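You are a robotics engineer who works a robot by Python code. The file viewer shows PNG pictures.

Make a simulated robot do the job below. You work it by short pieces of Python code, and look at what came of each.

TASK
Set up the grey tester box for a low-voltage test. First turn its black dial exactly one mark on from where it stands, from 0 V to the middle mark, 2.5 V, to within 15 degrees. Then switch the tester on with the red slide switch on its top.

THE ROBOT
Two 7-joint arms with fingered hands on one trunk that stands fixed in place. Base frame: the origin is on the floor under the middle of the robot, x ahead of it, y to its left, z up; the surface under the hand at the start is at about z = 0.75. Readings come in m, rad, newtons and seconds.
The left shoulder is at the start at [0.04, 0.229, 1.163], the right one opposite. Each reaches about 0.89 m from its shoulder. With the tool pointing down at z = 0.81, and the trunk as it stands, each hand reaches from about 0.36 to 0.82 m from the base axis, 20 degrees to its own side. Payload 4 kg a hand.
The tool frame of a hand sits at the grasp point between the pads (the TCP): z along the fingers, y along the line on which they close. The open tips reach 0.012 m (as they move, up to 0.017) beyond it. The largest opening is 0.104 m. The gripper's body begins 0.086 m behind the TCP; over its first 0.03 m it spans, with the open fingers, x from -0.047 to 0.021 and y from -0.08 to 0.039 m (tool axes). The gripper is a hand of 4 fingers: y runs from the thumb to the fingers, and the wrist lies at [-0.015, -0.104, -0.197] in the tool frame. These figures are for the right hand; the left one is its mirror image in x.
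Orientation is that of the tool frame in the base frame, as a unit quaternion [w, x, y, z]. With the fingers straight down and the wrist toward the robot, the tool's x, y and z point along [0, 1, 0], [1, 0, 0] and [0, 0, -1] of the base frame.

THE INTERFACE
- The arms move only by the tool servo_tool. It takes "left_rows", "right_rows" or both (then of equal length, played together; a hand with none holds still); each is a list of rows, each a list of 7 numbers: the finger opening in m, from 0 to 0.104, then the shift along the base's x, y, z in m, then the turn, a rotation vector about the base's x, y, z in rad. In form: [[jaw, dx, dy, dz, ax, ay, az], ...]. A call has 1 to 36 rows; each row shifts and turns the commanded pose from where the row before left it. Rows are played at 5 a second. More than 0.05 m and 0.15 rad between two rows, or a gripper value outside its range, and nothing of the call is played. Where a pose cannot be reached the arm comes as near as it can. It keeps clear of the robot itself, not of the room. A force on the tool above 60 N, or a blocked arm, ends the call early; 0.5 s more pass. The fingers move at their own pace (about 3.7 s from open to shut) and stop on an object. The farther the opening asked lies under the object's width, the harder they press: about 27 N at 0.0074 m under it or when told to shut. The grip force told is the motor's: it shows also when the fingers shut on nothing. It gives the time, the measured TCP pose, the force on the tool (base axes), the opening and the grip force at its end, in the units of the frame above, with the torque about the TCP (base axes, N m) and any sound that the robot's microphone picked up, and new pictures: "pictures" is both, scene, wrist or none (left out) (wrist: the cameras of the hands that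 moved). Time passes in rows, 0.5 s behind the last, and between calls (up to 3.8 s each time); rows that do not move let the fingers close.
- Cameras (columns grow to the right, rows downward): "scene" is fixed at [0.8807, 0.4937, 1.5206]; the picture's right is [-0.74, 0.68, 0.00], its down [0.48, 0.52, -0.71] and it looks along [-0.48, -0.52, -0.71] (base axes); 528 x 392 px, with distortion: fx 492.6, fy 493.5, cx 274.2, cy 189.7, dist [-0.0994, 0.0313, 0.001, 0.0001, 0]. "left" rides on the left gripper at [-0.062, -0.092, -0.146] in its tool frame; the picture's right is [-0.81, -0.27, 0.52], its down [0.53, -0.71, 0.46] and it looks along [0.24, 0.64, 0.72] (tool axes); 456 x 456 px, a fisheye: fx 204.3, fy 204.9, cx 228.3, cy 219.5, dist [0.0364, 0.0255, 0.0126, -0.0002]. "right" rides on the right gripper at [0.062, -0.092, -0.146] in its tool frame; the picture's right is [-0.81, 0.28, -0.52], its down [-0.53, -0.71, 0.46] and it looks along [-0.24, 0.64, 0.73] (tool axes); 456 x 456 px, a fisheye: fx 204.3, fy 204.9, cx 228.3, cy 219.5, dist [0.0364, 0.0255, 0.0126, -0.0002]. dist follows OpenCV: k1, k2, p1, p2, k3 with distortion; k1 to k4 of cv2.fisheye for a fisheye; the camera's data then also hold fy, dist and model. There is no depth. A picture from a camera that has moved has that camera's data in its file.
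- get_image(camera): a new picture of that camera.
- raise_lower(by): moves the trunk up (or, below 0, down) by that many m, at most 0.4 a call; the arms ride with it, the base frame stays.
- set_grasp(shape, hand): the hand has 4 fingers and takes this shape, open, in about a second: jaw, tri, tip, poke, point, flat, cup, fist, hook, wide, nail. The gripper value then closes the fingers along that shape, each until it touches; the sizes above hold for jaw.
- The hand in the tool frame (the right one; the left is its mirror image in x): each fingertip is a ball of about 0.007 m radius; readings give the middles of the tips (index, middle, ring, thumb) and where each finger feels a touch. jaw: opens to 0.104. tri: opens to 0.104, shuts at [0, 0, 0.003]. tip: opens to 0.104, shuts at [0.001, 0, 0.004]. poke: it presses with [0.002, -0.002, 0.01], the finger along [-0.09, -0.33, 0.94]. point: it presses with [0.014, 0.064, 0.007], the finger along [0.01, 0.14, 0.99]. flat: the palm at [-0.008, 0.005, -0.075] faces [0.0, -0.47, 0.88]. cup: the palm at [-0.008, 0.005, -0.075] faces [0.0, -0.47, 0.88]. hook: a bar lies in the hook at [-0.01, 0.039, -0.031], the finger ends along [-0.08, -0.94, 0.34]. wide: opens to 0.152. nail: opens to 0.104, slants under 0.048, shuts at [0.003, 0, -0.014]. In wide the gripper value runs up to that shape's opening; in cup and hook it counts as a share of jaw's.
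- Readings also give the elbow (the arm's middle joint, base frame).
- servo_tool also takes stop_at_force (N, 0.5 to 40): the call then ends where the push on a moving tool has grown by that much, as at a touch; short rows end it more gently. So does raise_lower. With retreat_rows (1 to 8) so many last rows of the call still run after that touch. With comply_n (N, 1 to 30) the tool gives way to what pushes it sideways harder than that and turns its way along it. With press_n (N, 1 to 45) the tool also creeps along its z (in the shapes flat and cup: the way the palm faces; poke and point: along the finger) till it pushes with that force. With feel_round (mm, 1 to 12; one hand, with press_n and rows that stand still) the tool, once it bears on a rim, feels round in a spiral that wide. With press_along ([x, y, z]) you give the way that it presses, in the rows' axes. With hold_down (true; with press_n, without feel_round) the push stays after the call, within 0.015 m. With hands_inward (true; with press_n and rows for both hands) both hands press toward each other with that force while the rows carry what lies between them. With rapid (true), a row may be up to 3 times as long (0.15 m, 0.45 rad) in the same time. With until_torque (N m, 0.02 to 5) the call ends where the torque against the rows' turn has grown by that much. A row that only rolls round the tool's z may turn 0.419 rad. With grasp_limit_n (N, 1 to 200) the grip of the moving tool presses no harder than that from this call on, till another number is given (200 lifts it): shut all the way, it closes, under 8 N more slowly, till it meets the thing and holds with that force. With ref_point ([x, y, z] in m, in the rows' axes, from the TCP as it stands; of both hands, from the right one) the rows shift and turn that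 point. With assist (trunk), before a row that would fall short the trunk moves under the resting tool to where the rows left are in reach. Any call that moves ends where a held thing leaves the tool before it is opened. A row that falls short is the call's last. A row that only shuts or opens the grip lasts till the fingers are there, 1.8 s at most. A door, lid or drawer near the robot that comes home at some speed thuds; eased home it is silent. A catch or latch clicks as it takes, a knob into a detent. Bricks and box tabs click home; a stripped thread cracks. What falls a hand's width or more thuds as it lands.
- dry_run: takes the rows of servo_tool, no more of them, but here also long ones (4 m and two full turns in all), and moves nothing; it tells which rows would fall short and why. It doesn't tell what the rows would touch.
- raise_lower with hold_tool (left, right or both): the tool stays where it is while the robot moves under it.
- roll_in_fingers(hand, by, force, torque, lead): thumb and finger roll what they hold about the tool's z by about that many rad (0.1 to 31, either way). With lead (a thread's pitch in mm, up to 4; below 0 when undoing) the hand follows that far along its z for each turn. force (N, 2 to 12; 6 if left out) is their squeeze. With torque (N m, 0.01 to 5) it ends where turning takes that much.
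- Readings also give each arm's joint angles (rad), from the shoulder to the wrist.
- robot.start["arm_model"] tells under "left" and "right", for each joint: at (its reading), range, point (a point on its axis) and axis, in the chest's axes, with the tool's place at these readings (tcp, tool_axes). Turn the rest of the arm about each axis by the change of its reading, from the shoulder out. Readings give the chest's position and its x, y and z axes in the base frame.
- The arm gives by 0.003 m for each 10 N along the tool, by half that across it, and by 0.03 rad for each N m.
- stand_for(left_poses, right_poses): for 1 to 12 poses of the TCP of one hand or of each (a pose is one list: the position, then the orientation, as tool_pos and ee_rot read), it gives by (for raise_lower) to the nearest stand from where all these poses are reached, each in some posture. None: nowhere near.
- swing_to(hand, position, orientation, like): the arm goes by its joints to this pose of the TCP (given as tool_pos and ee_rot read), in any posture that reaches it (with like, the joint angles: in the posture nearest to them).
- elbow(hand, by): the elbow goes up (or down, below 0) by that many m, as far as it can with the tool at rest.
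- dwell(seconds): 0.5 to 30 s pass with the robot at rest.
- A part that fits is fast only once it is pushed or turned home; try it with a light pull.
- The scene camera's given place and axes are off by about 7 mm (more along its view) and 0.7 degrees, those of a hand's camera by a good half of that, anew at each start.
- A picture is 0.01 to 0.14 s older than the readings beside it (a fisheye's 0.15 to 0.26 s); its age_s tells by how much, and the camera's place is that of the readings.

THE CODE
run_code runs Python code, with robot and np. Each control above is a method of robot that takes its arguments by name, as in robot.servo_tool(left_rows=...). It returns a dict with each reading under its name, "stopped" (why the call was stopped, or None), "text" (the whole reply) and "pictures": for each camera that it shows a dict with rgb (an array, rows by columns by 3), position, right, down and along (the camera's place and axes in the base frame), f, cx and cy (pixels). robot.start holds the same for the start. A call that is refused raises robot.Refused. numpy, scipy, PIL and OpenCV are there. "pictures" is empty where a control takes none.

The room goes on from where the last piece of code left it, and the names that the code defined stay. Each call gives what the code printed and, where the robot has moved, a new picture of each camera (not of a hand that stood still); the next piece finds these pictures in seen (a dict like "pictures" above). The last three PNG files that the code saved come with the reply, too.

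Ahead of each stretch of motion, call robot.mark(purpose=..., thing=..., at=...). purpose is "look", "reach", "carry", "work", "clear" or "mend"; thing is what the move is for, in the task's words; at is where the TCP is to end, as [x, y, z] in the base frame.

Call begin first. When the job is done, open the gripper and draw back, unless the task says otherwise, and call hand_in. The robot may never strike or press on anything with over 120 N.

Request:
begin()

```text
The code runs in /workdir/runs/start0.
t: 0.0
left_tool_pos: [0.48, 0.3158, 1.151]
left_ee_rot: [-0.002, 0.707, 0.708, 0.0]
left_contact_force: [-0.6, -0.2, 0.3]
left_wrist_torque: [0.02, -0.03, 0.0]
left_finger_gap: 0.1033
left_grasp_force: 0.0
left_shape: jaw
left_fingertips: [[-0.0064, 0.0583, 0.0027], [0.0106, 0.059, 0.0041], [0.0284, 0.0601, 0.0004], [0.0004, -0.0589, 0.0028]]
left_joint angles: [1.229, 0.984, -0.454, 2.091, 1.22, -1.969, 0.74]
left_elbow: [0.2373, 0.5084, 1.1225]
right_tool_pos: [0.6209, -0.1414, 1.1179]
right_ee_rot: [0.0, 0.707, 0.707, -0.001]
right_contact_force: [0.6, 0.9, -0.1]
right_wrist_torque: [0.01, 0.0, 0.04]
right_finger_gap: 0.1035
right_grasp_force: 0.0
right_shape: jaw
right_fingertips: [[0.0061, 0.0582, 0.0024], [-0.0106, 0.0591, 0.0045], [-0.0285, 0.0591, 0.0005], [0.0006, -0.0588, 0.0018]]
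right_joint angles: [1.62, 0.586, -1.164, 1.656, -2.065, 1.646, -2.194]
right_elbow: [0.3433, -0.3952, 1.1902]
trunk travel left (down, up): [-0.368, 0.139]
chest position: [0.0154, 0.0001, 1.1624]
chest axes: [[0.9999, 0.0, -0.0137], [0.0, 1.0, 0.0], [0.0137, 0.0, 0.9999]]
at 0 s; pictures: scene, right, left
```

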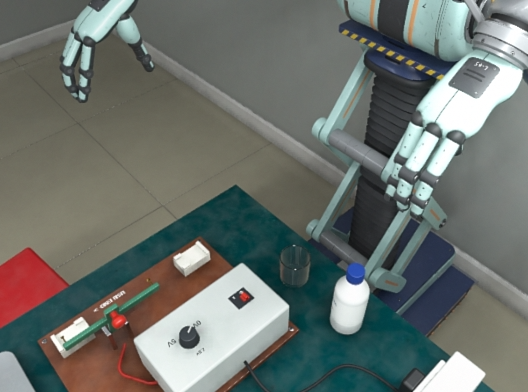

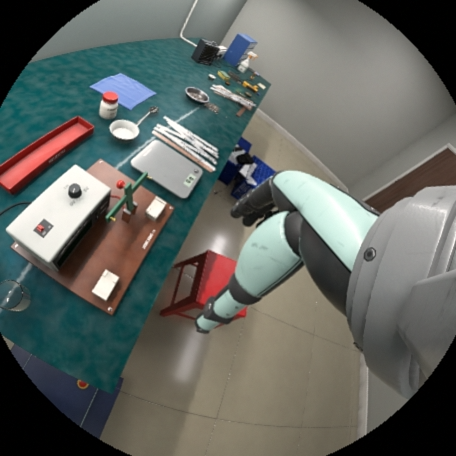

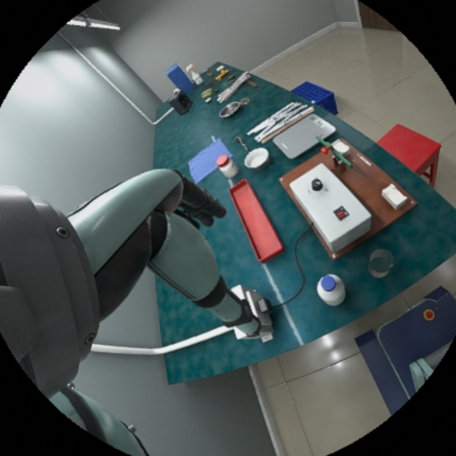

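```python
import cv2
from PIL import Image
S=robot.start
print(S.keys())
P=S['pictures']
for k,v in P.items():
    print(k,{a:(b if a!='rgb' else b.shape) for a,b in v.items()})
def crop(p,box,s,name):
    im=Image.fromarray(np.asarray(p['rgb']).astype(np.uint8)).crop(box)
    im=im.resize((im.width*s,im.height*s),Image.BICUBIC); im.save(name)
crop(P['scene'],(120,250,310,392),6,'a.png')
crop(P['right'],(0,150,140,290),7,'b.png')
crop(P['left'],(280,140,400,270),8,'c.png')
print(S['arm_model'])
```

```text
dict_keys(['stopped', 'text', 't', 'left_tool_pos', 'left_ee_rot', 'left_contact_force', 'left_wrist_torque', 'left_finger_gap', 'left_grasp_force', 'left_shape', 'left_fingertips', 'left_joint angles', 'left_elbow', 'right_tool_pos', 'right_ee_rot', 'right_contact_force', 'right_wrist_torque', 'right_finger_gap', 'right_grasp_force', 'right_shape', 'right_fingertips', 'right_joint angles', 'right_elbow', 'trunk travel left (down, up)', 'chest position', 'chest axes', 'pictures', 'arm_model'])
scene {'position': array([0.8807, 0.4937, 1.5206]), 'right': array([-0.7365,  0.6764,  0.    ]), 'down': array([ 0.4794,  0.522 , -0.7055]), 'along': array([-0.4772, -0.5196, -0.7087]), 'f': 492.6, 'cx': 274.2, 'cy': 189.7, 'fy': 493.5, 'dist': array([-0.0994,  0.0313,  0.001 ,  0.0001,  0.    ]), 'model': 'radial', 'age_s': 0.073, 'rgb': (392, 528, 3)}
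right {'position': array([ 0.5298, -0.0791,  1.266 ]), 'right': array([ 0.2735, -0.8094,  0.5197]), 'down': array([-0.715 , -0.5325, -0.453 ]), 'along': array([ 0.6433, -0.2478, -0.7243]), 'f': 204.3, 'cx': 228.3, 'cy': 219.5, 'fy': 204.9, 'dist': array([ 0.0364,  0.0255,  0.0126, -0.0002]), 'model': 'fisheye', 'age_s': 0.194, 'rgb': (456, 456, 3)}
left {'position': array([0.3877, 0.2527, 1.2986]), 'right': array([-0.2746, -0.8086, -0.5204]), 'down': array([-0.7136,  0.5341, -0.4534]), 'along': array([ 0.6445,  0.2468, -0.7237]), 'f': 204.3, 'cx': 228.3, 'cy': 219.5, 'fy': 204.9, 'dist': array([ 0.0364,  0.0255,  0.0126, -0.0002]), 'model': 'fisheye', 'age_s': 0.182, 'rgb': (456, 456, 3)}
{'left': {'at': [1.22854, 0.98489, -0.45379, 2.09056, 1.21929, -1.96891, 0.74037], 'range': [[-1.15192, 2.96706], [-0.40143, 2.56563], [-2.56563, 2.56563], [0.03491, 2.51327], [-2.86234, 2.86234], [-2.00713, 2.00713], [-3.00197, 3.00197]], 'point': [[0.0241, 0.1579, 0.0007], [0.0241, 0.2289, 0.0007], [0.0782, 0.315, -0.0177], [0.2238, 0.5086, -0.0385], [0.2767, 0.4639, 0.041], [0.3393, 0.33, 0.1965], [0.3735, 0.3302, 0.1535]], 'axis': [[0.0, -1.0, 0.0], [0.3227, 0.0, 0.9465], [-0.5233, -0.8332, 0.1784], [0.5674, -0.4969, -0.6566], [-0.2919, 0.6242, -0.7247], [-0.5275, -0.7371, -0.4225], [-0.6223, -0.0033, 0.7827]], 'slides': [False, False, False, False, False, False, False], 'tcp': [0.4488, 0.3158, 0.002], 'tool_axes': [[-0.0007, 1.0, 0.0036], [0.9997, 0.0006, 0.0259], [0.0259, 0.0036, -0.9997]]}, 'right': {'at': [1.61967, 0.58713, -1.16396, 1.65667, -2.06542, 1.64637, -2.1944], 'range': [[-1.15192, 2.96706], [-0.40143, 2.56563], [-2.56563, 2.56563], [0.03491, 2.51327], [-2.86234, 2.86234], [-2.00713, 2.00713], [-3.00197, 3.00197]], 'point': [[0.0241, -0.1579, 0.0007], [0.0241, -0.2289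, 0.0007], [0.11, -0.2862, 0.0061], [0.3251, -0.3965, 0.0316], [0.3929, -0.3296, 0.0768], [0.4808, -0.156, 0.167], [0.5151, -0.1561, 0.124]], 'axis': [[0.0, -1.0, 0.0], [0.0626, 0.0, -0.998], [0.8309, -0.5539, 0.0521], [-0.2762, -0.3295, 0.9029], [0.4099, 0.8093, 0.4207], [-0.6341, 0.5844, -0.5064], [0.6229, -0.002, -0.7823]], 'slides': [False, False, False, False, False, False, False], 'tcp': [0.5905, -0.1414, -0.0274], 'tool_axes': [[0.0017, 1.0, -0.0012], [0.9996, -0.0017, 0.0267], [0.0267, -0.0013, -0.9996]]}}
at 0 s; pictures: a.png, b.png, c.png
```

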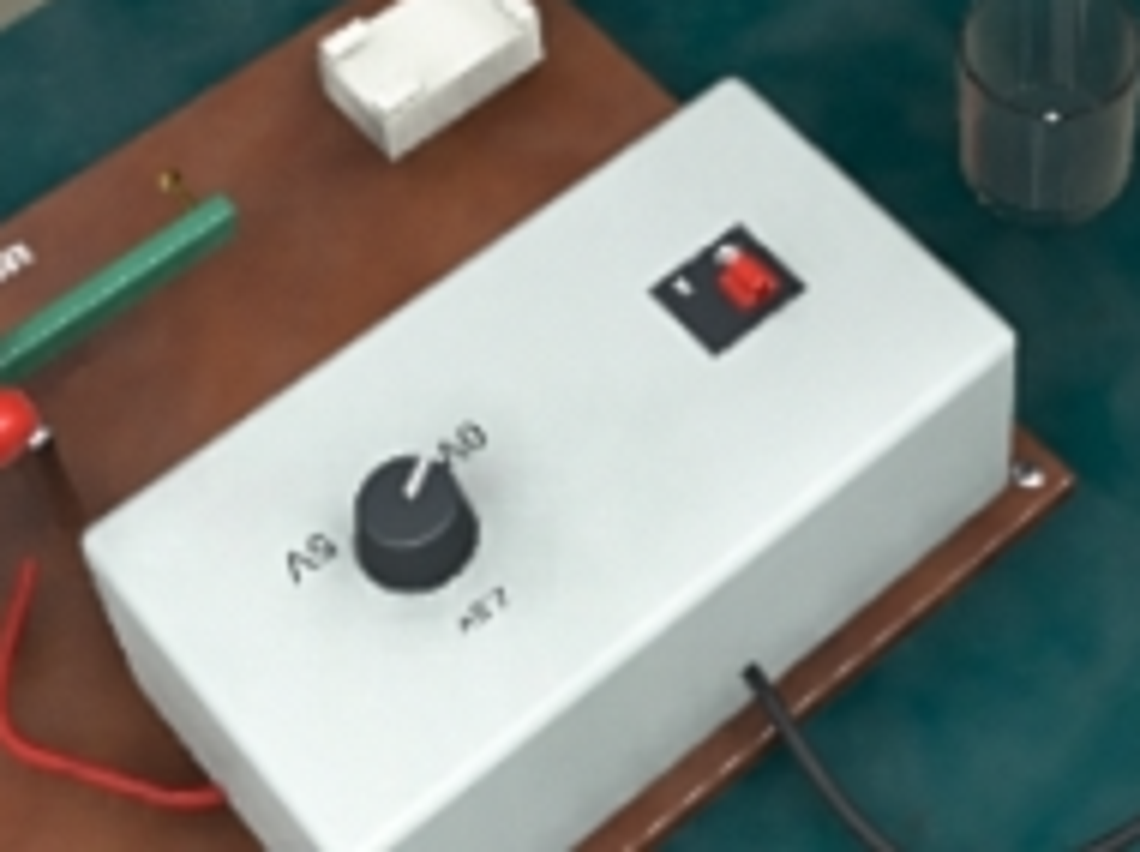

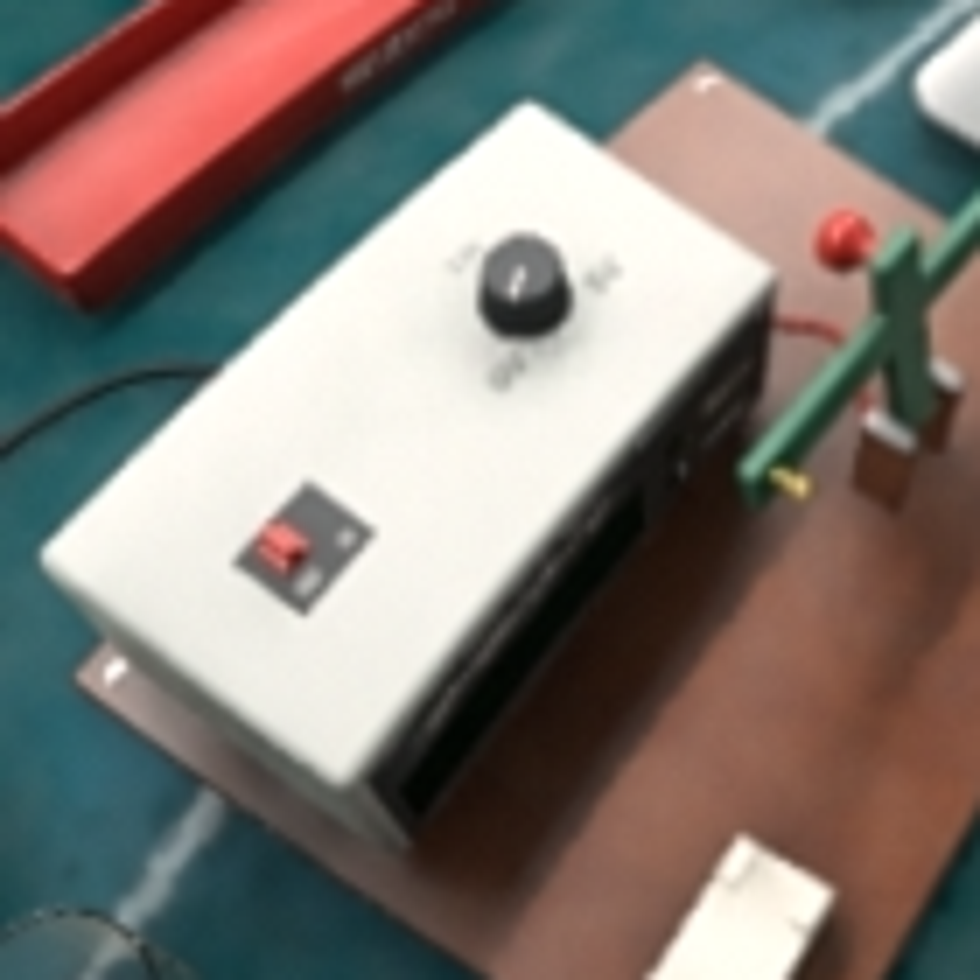

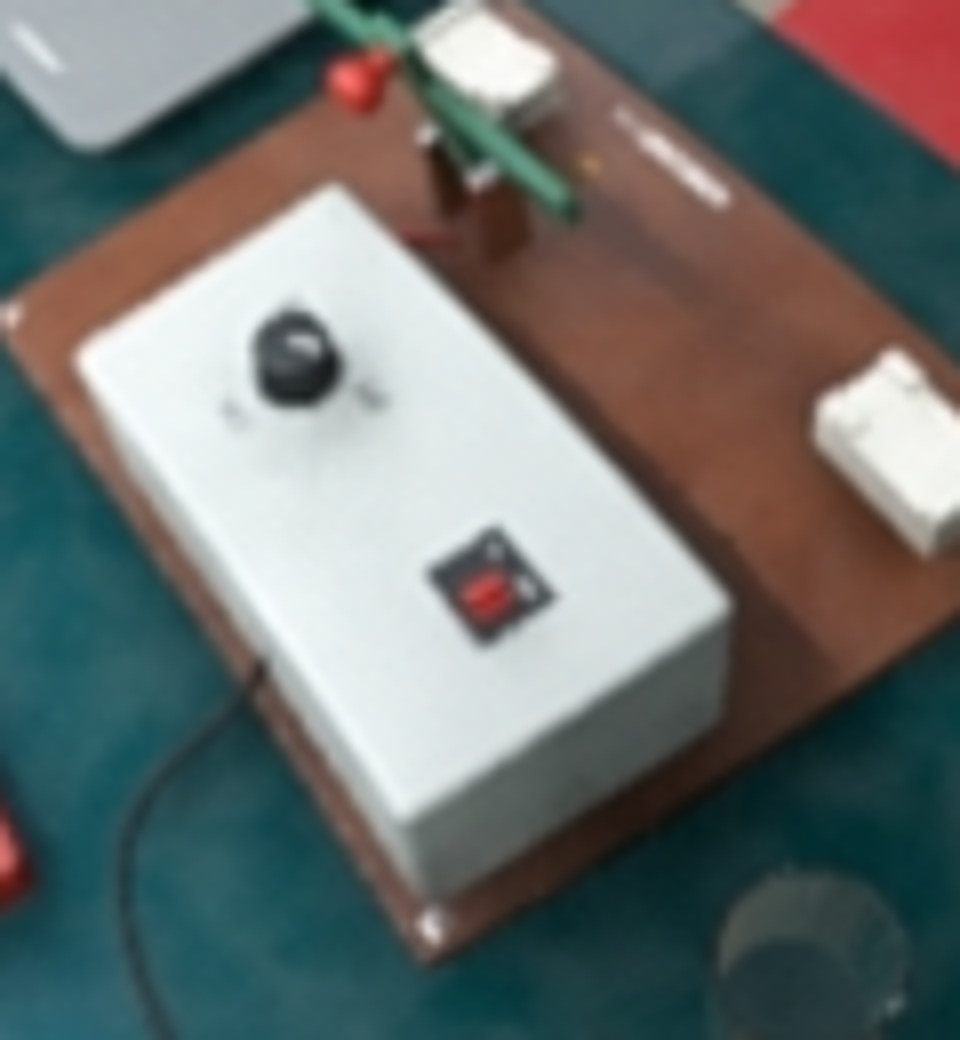

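```python
from scipy.spatial.transform import Rotation as Rot
def Kof(p): return np.array([[p['f'],0,p['cx']],[0,p['fy'],p['cy']],[0,0,1.]])
def Rof(p): return np.stack([p['right'],p['down'],p['along']],1)
def ray(p,uv):
    pts=np.array(uv,float).reshape(1,1,2)
    if p['model']=='fisheye': n=cv2.fisheye.undistortPoints(pts,Kof(p),np.array(p['dist'],float))
    else: n=cv2.undistortPoints(pts,Kof(p),np.array(p['dist'],float))
    d=Rof(p)@np.array([n[0,0,0],n[0,0,1],1]); return d/np.linalg.norm(d)
def proj(p,X):
    X=np.atleast_2d(X).astype(float); c=(X-p['position'])@Rof(p)
    if p['model']=='fisheye':
        r=np.hypot(c[:,0],c[:,1]); th=np.arctan2(r,c[:,2]); k=p['dist']
        td=th*(1+k[0]*th**2+k[1]*th**4+k[2]*th**6+k[3]*th**8)
        return np.stack([p['cx']+p['f']*td*c[:,0]/r,p['cy']+p['fy']*td*c[:,1]/r],1)
    return cv2.projectPoints(c.reshape(-1,1,3),np.zeros(3),np.zeros(3),Kof(p),np.array(p['dist'],float))[0].reshape(-1,2)
def tri(obs):
    A=np.zeros((3,3));b=np.zeros(3)
    for p,uv in obs:
        d=ray(p,uv);M=np.eye(3)-np.outer(d,d);A+=M;b+=M@p['position']
    X=np.linalg.solve(A,b)
    return X,[np.round(proj(p,X)[0]-uv,1).tolist() for p,uv in obs]
def onz(p,uv,z):
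    d=ray(p,uv);return p['position']+d*(z-p['position'][2])/d[2]
def cp(box,s): return lambda X,Y:np.array([box[0]+(X+.5)/s-.5,box[1]+(Y+.5)/s-.5])
a=cp((120,250),6);b=cp((0,150),7);c=cp((280,140),8)
sc,ri,le=P['scene'],P['right'],P['left']
F={'c_near_right':[(sc,a(733,75)),(ri,b(345,785)),(le,c(733,603))],
'c_near_left':[(sc,a(1016,337)),(ri,b(41,553)),(le,c(405,820))],
'c_far_right':[(sc,a(83,540)),(ri,b(776,270)),(le,c(334,182))],
'c_far_left':[(ri,b(528,100)),(le,c(75,355))],
'knobtop':[(sc,a(406,500)),(ri,b(525,268)),(le,c(291,342))],
'p1':[(sc,a(740,223)),(ri,b(305,616)),(le,c(557,597))],
'p2':[(sc,a(805,286)),(ri,b(233,561)),(le,c(484,648))],
'p3':[(sc,a(716,356)),(ri,b(308,481)),(le,c(424,573))],
'p4':[(sc,a(649,291)),(ri,b(376,533)),(le,c(497,524))],
'red':[(sc,a(748,277)),(ri,b(280,543)),(le,c(486,596))],
'0V':[(sc,a(462,445)),(ri,b(508,372)),(le,c(371,399))],
'2.5V':[(sc,a(484,610)),(ri,b(465,259)),(le,c(234,412))],
'5V':[(sc,a(311,558)),(ri,b(603,274))],
'redball':[(ri,b(843,240)),(le,c(356,82))],
'greenend':[(sc,a(225,208)),(ri,b(750,478)),(le,c(570,207))],
}
np.set_printoptions(precision=4,suppress=True)
T={}
for k,o in F.items():
    T[k],e=tri(o);print(k,T[k],e)
```

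```text
c_near_right [0.5727 0.0789 0.8289] [[1.5, -0.9], [1.2, 1.1], [-1.5, -0.5]]
c_near_left [0.5731 0.1975 0.8287] [[1.5, -0.5], [0.8, 1.0], [-0.9, -0.8]]
c_far_right [0.7922 0.0795 0.8299] [[1.3, -1.1], [1.1, 0.6], [-1.1, 0.2]]
c_far_left [0.788  0.1961 0.8336] [[-0.1, 0.4], [-0.2, -0.2]]
knobtop [0.7281 0.1371 0.8491] [[1.4, -0.5], [0.8, 0.7], [-0.9, -0.3]]
p1 [0.605  0.1202 0.8307] [[1.4, -0.7], [1.1, 0.7], [-1.0, -0.3]]
p2 [0.6049 0.1482 0.8311] [[1.7, -0.7], [1.1, 0.9], [-1.1, -0.6]]
p3 [0.6373 0.1484 0.8311] [[1.4, -0.6], [0.9, 0.7], [-0.9, -0.4]]
p4 [0.6373 0.1203 0.8308] [[1.5, -0.8], [1.2, 0.7], [-1.0, -0.2]]
red [0.6165 0.1385 0.8362] [[1.8, -0.6], [1.1, 0.8], [-0.9, -0.6]]
0V [0.7035 0.1244 0.8307] [[1.5, -0.5], [0.9, 0.7], [-0.9, -0.4]]
2.5V [0.7277 0.165  0.8316] [[1.0, -0.8], [1.0, 0.2], [-0.6, 0.2]]
5V [0.7526 0.1258 0.8324] [[1.2, -0.0], [0.7, -0.2]]
redball [0.7901 0.0577 0.8701] [[-0.1, 0.4], [-0.2, -0.2]]
greenend [0.7123 0.0321 0.8485] [[1.7, -0.8], [1.2, 1.4], [-1.7, -0.4]]
at 0 s; pictures: none, as the robot has not moved
```

```python
def avg(cam,n=6):
    L=[robot.get_image(camera=cam)['pictures'][cam] for _ in range(n)]
    p=dict(L[-1]);p['rgb']=np.mean([np.asarray(x['rgb'],float) for x in L],0).astype(np.uint8);return p
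def top(p,cx,cy,z,half,N=700):
    # up = +x, left = +y
    g=(np.arange(N)-(N-1)/2)*2*half/N
    Y,X=np.meshgrid(cy-g,cx-g)
    uv=proj(p,np.stack([X.ravel(),Y.ravel(),np.full(N*N,z)],1)).astype(np.float32)
    return cv2.remap(np.asarray(p['rgb']).astype(np.uint8),uv[:,0].reshape(N,N),uv[:,1].reshape(N,N),cv2.INTER_CUBIC)
sc0=avg('scene',4)
Image.fromarray(np.hstack([top(sc0,0.728,0.137,0.831,0.05),top(sc0,0.728,0.137,0.851,0.05)])).save('a.png')
Image.fromarray(np.hstack([top(sc0,0.621,0.134,0.831,0.025,500),top(ri,0.621,0.134,0.831,0.025,500),top(le,0.621,0.134,0.831,0.025,500)])).save('b.png')
crop(sc0,(0,0,528,392),3,'c.png')
```

```text
at 0 s; pictures: a.png, b.png, c.png
```

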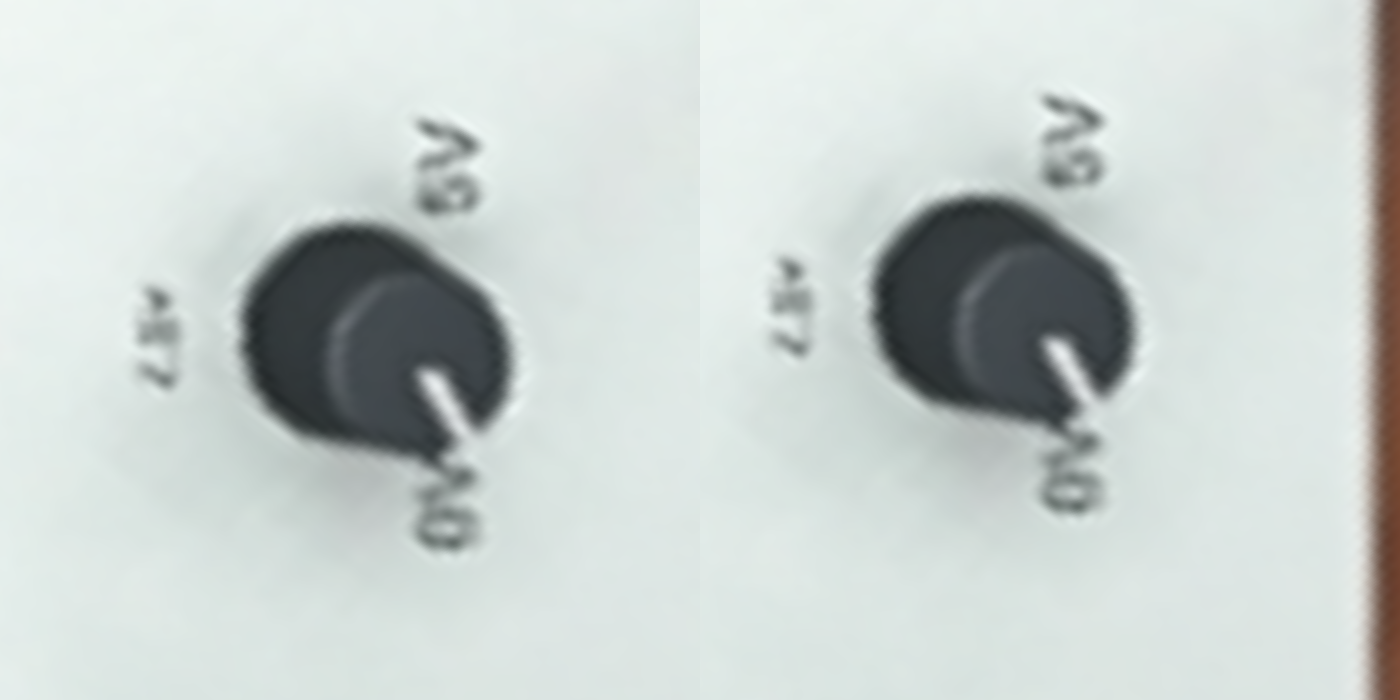

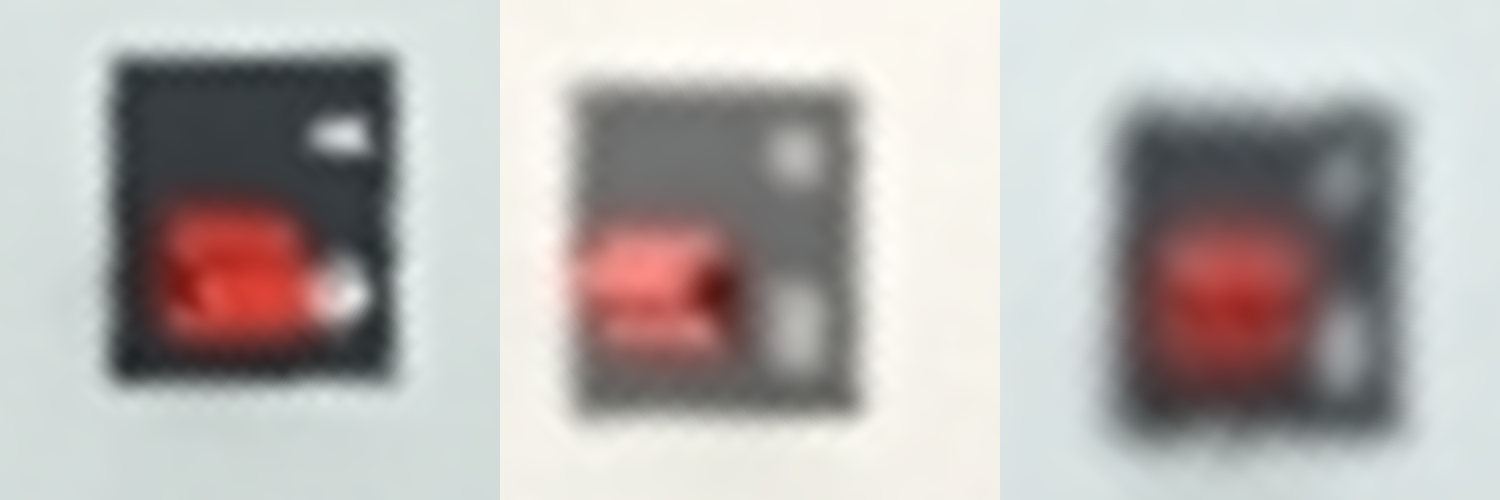

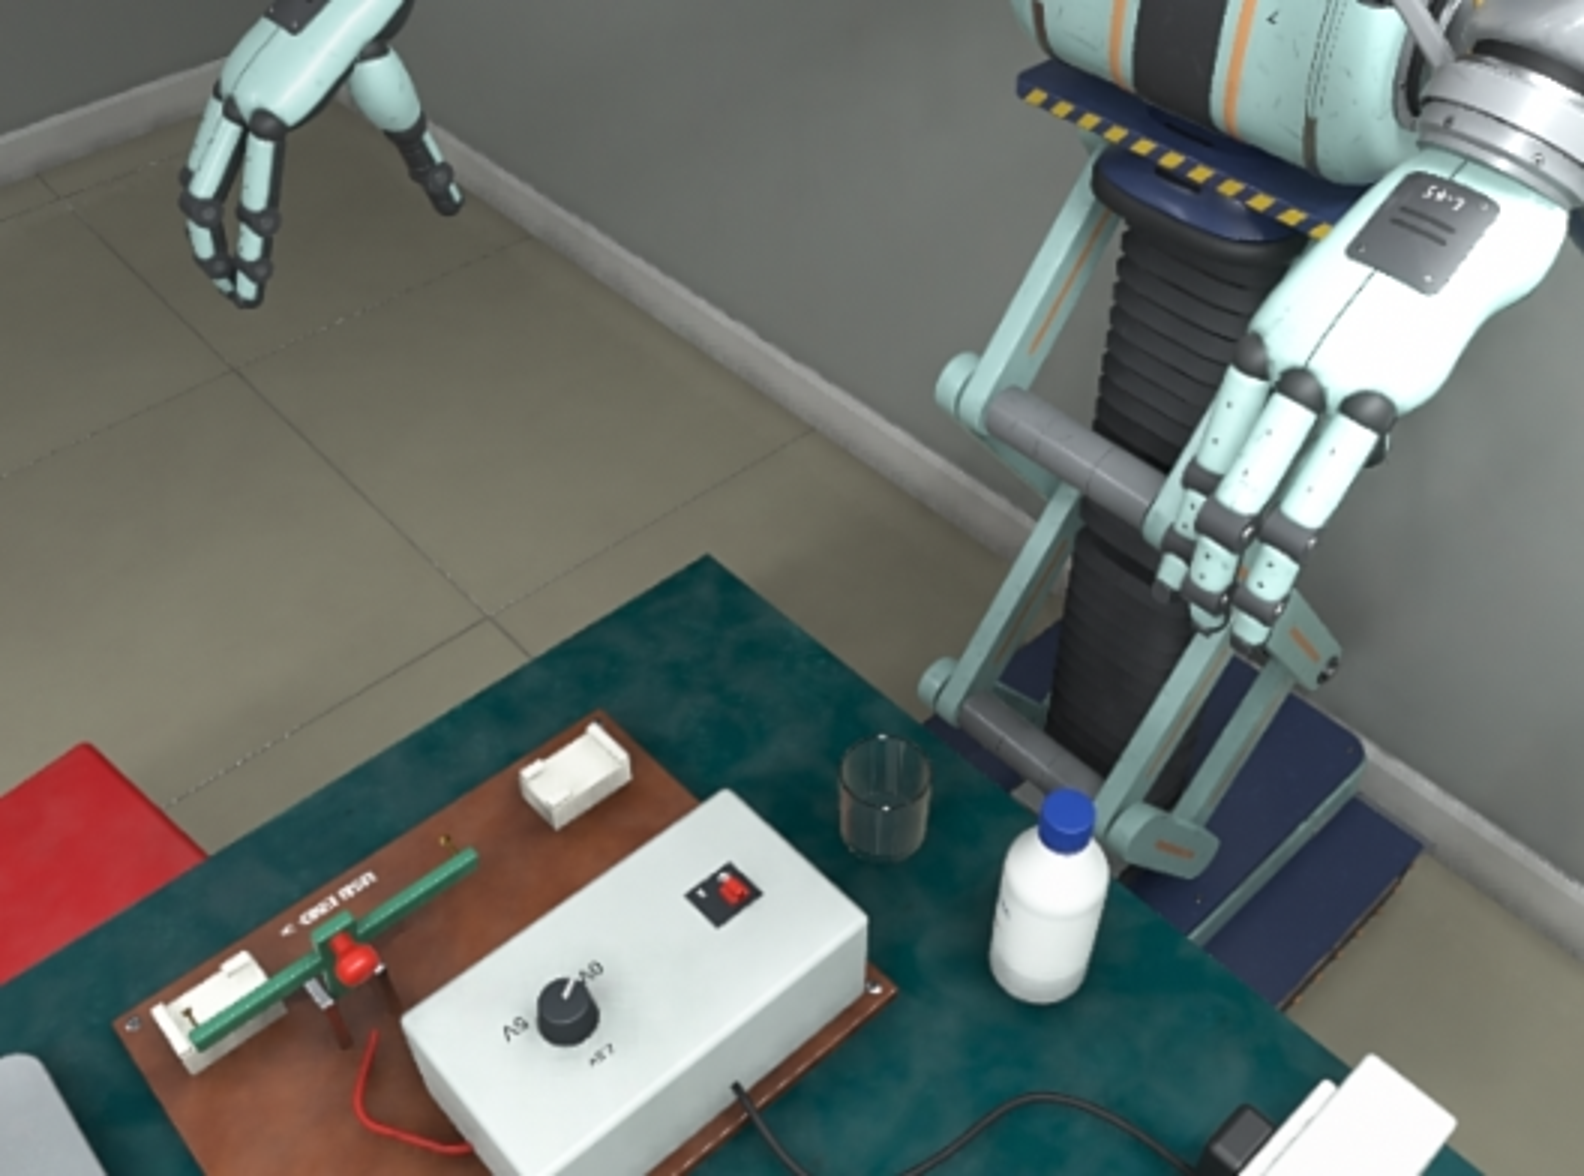

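```python
p0=np.array(S['left_tool_pos'])
for y0 in (70,60,45,30):
    d=np.array([0.728,0.137,0.90])-p0
    rows=[[0.055,*d,0,0,np.radians(y0)],[0.055,0,0,-0.055,0,0,0],[0.03,0,0,0,0,0,np.radians(-125)]]
    r=robot.dry_run(left_rows=rows);print(y0,r['text'])
print(tri([(sc,np.array([356,268.])),(le,np.array([327,285.]))]))
```

```text
70 left hand would fall short: row 1, 2 (row 1: the arm is stretched; short by 0.004 m and 0.017 rad; another posture of the arm reaches the last pose; with assist the robot looks for a place from which the rows are in reach)
left fingertips at the last pose, as now bent (base frame): [[0.755, 0.086, 0.843], [0.769, 0.095, 0.842], [0.784, 0.104, 0.846], [0.693, 0.185, 0.844]]
60 every row is in reach
left fingertips at the last pose, as now bent (base frame): [[0.746, 0.082, 0.843], [0.761, 0.088, 0.842], [0.777, 0.094, 0.846], [0.702, 0.19, 0.844]]
45 left hand would fall short: row 3 (row 3: the arm is stretched; short by 0.001 m and 0.279 rad; no clear posture reaches the last pose from here; it does with the tool turned by [0.087, -0.524, 0.0] rad about the base axes; with assist the robot looks for a place from which the rows are in reach)
left fingertips at the last pose, as now bent (base frame): [[0.731, 0.079, 0.843], [0.748, 0.081, 0.842], [0.765, 0.083, 0.846], [0.716, 0.195, 0.844]]
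30 left hand would fall short: row 3 (row 3: the arm is stretched; short by 0.001 m and 0.541 rad; no clear posture reaches the last pose from here; with assist the robot looks for a place from which the rows are in reach)
left fingertips at the last pose, as now bent (base frame): [[0.716, 0.08, 0.843], [0.732, 0.077, 0.842], [0.749, 0.075, 0.846], [0.732, 0.196, 0.844]]
(array([0.476 , 0.2494, 0.8889]), [[3.0, 1.1], [1.5, -2.1]])
at 0 s; pictures: scene
```

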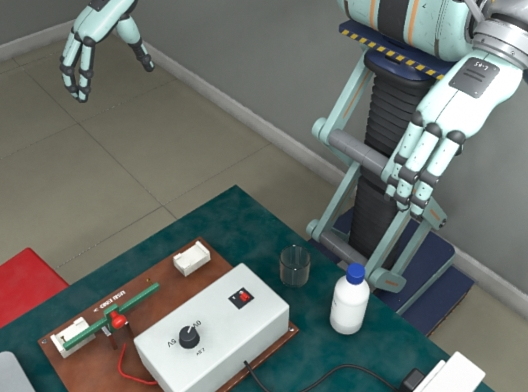

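```python
for y0,t in ((66,-120),(63,-125),(63,-130),(63,-135)):
    d=np.array([0.728,0.137,0.89])-p0
    rows=[[0.055,*d,0,0,np.radians(y0)],[0.055,0,0,-0.045,0,0,0],[0.03,0,0,0,0,0,np.radians(t)]]
    r=robot.dry_run(left_rows=rows);print(y0,t,r['text'].split('\n')[0])
pr=np.array(S['right_tool_pos'])
for y0,t in ((100,-125),(90,-125),(80,-125),(70,-125)):
    d=np.array([0.728,0.137,0.89])-pr
    rows=[[0.055,*d,0,0,np.radians(y0)],[0.055,0,0,-0.045,0,0,0],[0.03,0,0,0,0,0,np.radians(t)]]
    r=robot.dry_run(right_rows=rows);print('R',y0,t,r['text'].split('\n')[0])
R0=Rot.from_matrix(np.array([[0,1,0],[1,0,0],[0,0,-1.]]).T)
def Ry(y): return Rot.from_euler('z',y,degrees=True)*R0
def q(R): x=R.as_quat();return [x[3],x[0],x[1],x[2]]
def Rq(q): return Rot.from_quat([q[1],q[2],q[3],q[0]])
print(robot.stand_for(left_poses=[[0.728,0.137,0.845,*q(Ry(y))] for y in (75,40,0,-40,-75)])['text'])
```

```text
66 -120 left hand would fall short: row 2 (row 2: the arm is stretched; short by 0.023 m and 0.0 rad; another posture of the arm reaches the last pose; with assist the robot looks for a place from which the rows are in reach)
63 -125 every row is in reach
63 -130 left hand would fall short: row 3 (row 3: the arm is stretched; short by 0.001 m and 0.052 rad; the last pose is in reach with the trunk moved by -0.05 m; with assist the robot looks for a place from which the rows are in reach)
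63 -135 left hand would fall short: row 3 (row 3: the arm is stretched; short by 0.001 m and 0.14 rad; no clear posture reaches the last pose from here; it does with the tool turned by [0.157, -0.506, 0.0] rad about the base axes; with assist the robot looks for a place from which the rows are in reach)
R 100 -125 right hand would fall short: row 1, 2, 3 (row 1: joint 7 at its end (1 is at the shoulder); short by 0.214 m and 0.995 rad; no clear posture reaches the last pose from here; with assist the robot looks for a place from which the rows are in reach)
R 90 -125 right hand would fall short: row 1, 2, 3 (row 1: joint 7 at its end (1 is at the shoulder); short by 0.196 m and 0.82 rad; no clear posture reaches the last pose from here; with assist the robot looks for a place from which the rows are in reach)
R 80 -125 right hand would fall short: row 1, 2, 3 (row 1: joint 7 at its end (1 is at the shoulder); short by 0.174 m and 0.646 rad; no clear posture reaches the last pose from here; with assist the robot looks for a place from which the rows are in reach)
R 70 -125 right hand would fall short: row 1, 2, 3 (row 1: joint 7 at its end (1 is at the shoulder); short by 0.149 m and 0.471 rad; no clear posture reaches the last pose from here; with assist the robot looks for a place from which the rows are in reach)
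by: None
at 0 s; pictures: scene
```

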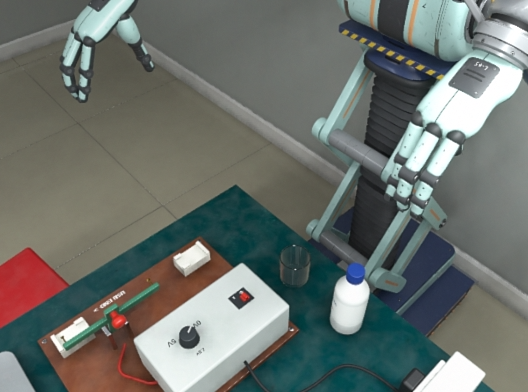

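```python
from scipy.optimize import least_squares
M=S['arm_model']['left'];CH=np.array(S['chest position']);CA=np.array(S['chest axes']).T
def fk(qj):
    R=np.eye(3);t=np.zeros(3);pts=[]
    for i in range(7):
        p=np.array(M['point'][i]);pts.append(CH+CA@(R@p+t))
        Ri=Rot.from_rotvec(np.array(M['axis'][i])*(qj[i]-M['at'][i])).as_matrix()
        t=R@(p-Ri@p)+t;R=R@Ri
    return CH+CA@(R@np.array(M['tcp'])+t),CA@R@np.array(M['tool_axes']).T,pts
print(fk(M['at'])[:2])
lo,hi=np.array(M['range']).T
def ik(p,R,q0):
    def f(x):
        pp,RR,_=fk(x)
        return np.r_[(pp-p)*10,(Rot.from_matrix(RR)*R.inv()).as_rotvec()*2,(x-q0)*0.02]
    r=least_squares(f,np.clip(q0,lo+1e-3,hi-1e-3),bounds=(lo,hi));return r.x,np.linalg.norm(r.fun[:6])
qj=np.array(M['at']);K=np.array([0.728,0.137,0.845])
for s in np.linspace(0,1,9):
    qj,e=ik(p0+(K-p0)*s,Ry(60*s),qj);print(round(s,2),qj.round(2),round(e,3),fk(qj)[2][3])
for y in range(60,-81,-10):
    qj,e=ik(K,Ry(y),qj);print(y,qj.round(2),round(e,3),fk(qj)[2][3])
```

```text
(array([0.4642, 0.3159, 1.1583]), array([[-0.0007,  1.    ,  0.0122],
       [ 1.    ,  0.0006,  0.0036],
       [ 0.0036,  0.0122, -1.    ]]))
0.0 [ 1.22  0.96 -0.48  2.04  1.19 -1.95  0.71] 0.0 [0.2443 0.5041 1.1176]
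0.12 [ 1.19  0.89 -0.58  2.03  1.02 -1.94  0.84] 0.0 [0.2633 0.4853 1.1005]
0.25 [ 1.16  0.8  -0.68  1.98  0.85 -1.93  0.97] 0.0 [0.2829 0.4617 1.0836]
0.38 [ 1.15  0.7  -0.78  1.89  0.7  -1.92  1.08] 0.0 [0.3018 0.4336 1.0679]
0.5 [ 1.13  0.59 -0.86  1.75  0.57 -1.91  1.19] 0.0 [0.3193 0.401  1.0542]
0.62 [ 1.13  0.47 -0.92  1.57  0.46 -1.87  1.3 ] 0.0 [0.3352 0.3633 1.0438]
0.75 [ 1.14  0.34 -0.97  1.34  0.38 -1.82  1.39] 0.0 [0.3495 0.3189 1.0384]
0.88 [ 1.17  0.17 -1.    1.03  0.31 -1.73  1.49] 0.0 [0.362  0.2635 1.0424]
1.0 [ 1.27 -0.1  -1.02  0.42  0.28 -1.48  1.55] 0.001 [0.3693 0.169  1.0776]
60 [ 1.27 -0.1  -1.02  0.41  0.28 -1.48  1.54] 0.0 [0.3693 0.1683 1.0781]
50 [ 1.21  0.02 -1.03  0.68  0.3  -1.5   1.44] 0.0 [0.3674 0.2108 1.0541]
40 [ 1.17  0.11 -1.04  0.83  0.33 -1.45  1.32] 0.0 [0.3636 0.2392 1.0422]
30 [ 1.15  0.17 -1.05  0.93  0.38 -1.39  1.18] 0.0 [0.3593 0.2623 1.0352]
20 [ 1.13  0.23 -1.05  1.    0.44 -1.3   1.03] 0.0 [0.3551 0.2815 1.0312]
10 [ 1.12  0.27 -1.04  1.04  0.52 -1.22  0.86] 0.0 [0.3514 0.2972 1.0296]
0 [ 1.12  0.31 -1.04  1.05  0.62 -1.14  0.67] 0.0 [0.3486 0.309  1.0296]
-10 [ 1.12  0.33 -1.03  1.04  0.75 -1.06  0.45] 0.0 [0.347  0.3166 1.0309]
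-20 [ 1.12  0.34 -1.01  1.    0.88 -1.02  0.19] 0.0 [0.3472 0.3192 1.033 ]
-30 [ 1.13  0.33 -0.97  0.92  1.03 -1.   -0.09] 0.0 [0.3494 0.3161 1.0361]
-40 [ 1.15  0.3  -0.93  0.82  1.17 -1.02 -0.39] 0.0 [0.354  0.3066 1.0415]
-50 [ 1.18  0.24 -0.88  0.66  1.28 -1.08 -0.7 ] 0.0 [0.3618 0.2892 1.0525]
-60 [ 1.27  0.14 -0.83  0.36  1.37 -1.15 -1.05] 0.001 [0.3745 0.2539 1.0804]
-70 [ 1.33  0.08 -0.8   0.19  1.41 -1.2  -1.32] 0.101 [0.3796 0.2343 1.1001]
-80 [ 1.33  0.08 -0.8   0.18  1.44 -1.26 -1.47] 0.222 [0.3798 0.2348 1.1012]
at 0 s; pictures: none, as the robot has not moved
```

```python
cmd={'p':np.array(S['left_tool_pos'],float),'R':Rq(S['left_ee_rot']),'g':0.104}
def mkrows(p,R,g,n,ease=True):
    s=np.linspace(0,1,n+1)
    if ease: s=0.35*s+0.65*(3*s**2-2*s**3)
    dp=np.array(p)-cmd['p'];dr=(R*cmd['R'].inv()).as_rotvec()
    return [[g,*(dp*ds),*(dr*ds)] for ds in np.diff(s)]
def show(r):
    print('stopped',r['stopped'])
    print('\n'.join(l for l in r['text'].split('\n') if not l.startswith('right')))
    print('rot vs down (deg)',np.degrees((Rq(r['left_ee_rot'])*R0.inv()).as_rotvec()))
def go(p,R,g,n,**kw):
    r=robot.servo_tool(left_rows=mkrows(p,R,g,n),**kw)
    cmd.update(p=np.array(p,float),R=R,g=g);show(r);return r
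robot.mark(purpose='reach',thing='black dial',at=[0.728,0.137,0.845])
r=robot.set_grasp(shape='tri',hand='left');print(r['left_fingertips'])
r=go([0.728,0.137,0.885],Ry(60),0.052,14)
```

```text
[[-0.0078, 0.0581, 0.0029], [0.0087, 0.059, 0.0043], [0.025, -0.0075, -0.0513], [0.0004, -0.0589, 0.0028]]
stopped None
t: 4.8
left_tool_pos: [0.7249, 0.1363, 0.8842]
left_ee_rot: [-0.002, 0.256, 0.967, 0.002]
left_contact_force: [-0.1, 0.2, -0.5]
left_wrist_torque: [0.0, 0.02, -0.01]
left_finger_gap: 0.0513
left_grasp_force: 0.0
left_shape: tri
left_fingertips: [[-0.0086, 0.033, 0.0038], [0.0081, 0.0331, 0.0036], [0.0253, -0.0068, -0.0553], [0.0002, -0.0332, 0.0031]]
left_joint angles: [1.316, 0.056, -1.187, 0.761, 0.475, -1.688, 1.637]
left_elbow: [0.3778, 0.2219, 1.0886]
left joints allow a turn about the tool's z of: [2.094, 0.0]
trunk travel left (down, up): [-0.368, 0.139]
chest position: [0.0153, 0.001, 1.161]
chest axes: [[0.9999, 0.0, -0.0138], [0.0, 1.0, -0.0003], [0.0138, 0.0003, 0.9999]]
rot vs down (deg) [ 0.3395  0.     60.3436]
at 5 s; pictures: scene, left
```

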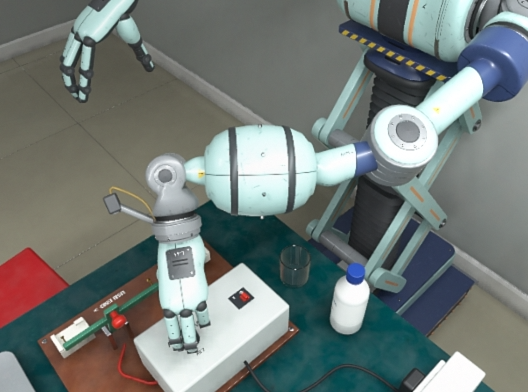

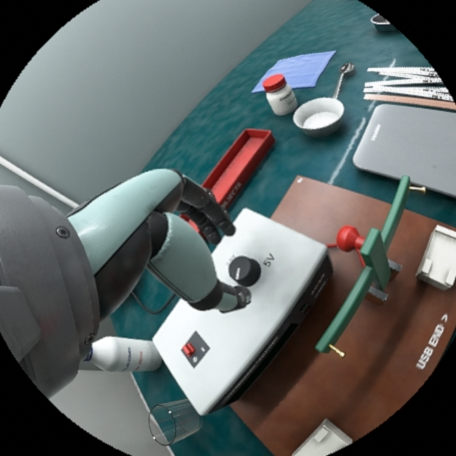

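```python
g=robot.get_image(camera='left');print(g['text'])
l1=avg('left',4);s1=avg('scene',3)
print(l1['position'],seen['left']['position'])
crop(l1,(140,195,340,425),5,'a.png')
crop(l1,(200,210,300,320),10,'b.png')
crop(s1,(140,280,240,380),10,'c.png')
r1=r
```

```text
taken
[0.7333 0.0249 1.0321] [0.7333 0.0249 1.0321]
at 5 s; pictures: a.png, b.png, c.png
```

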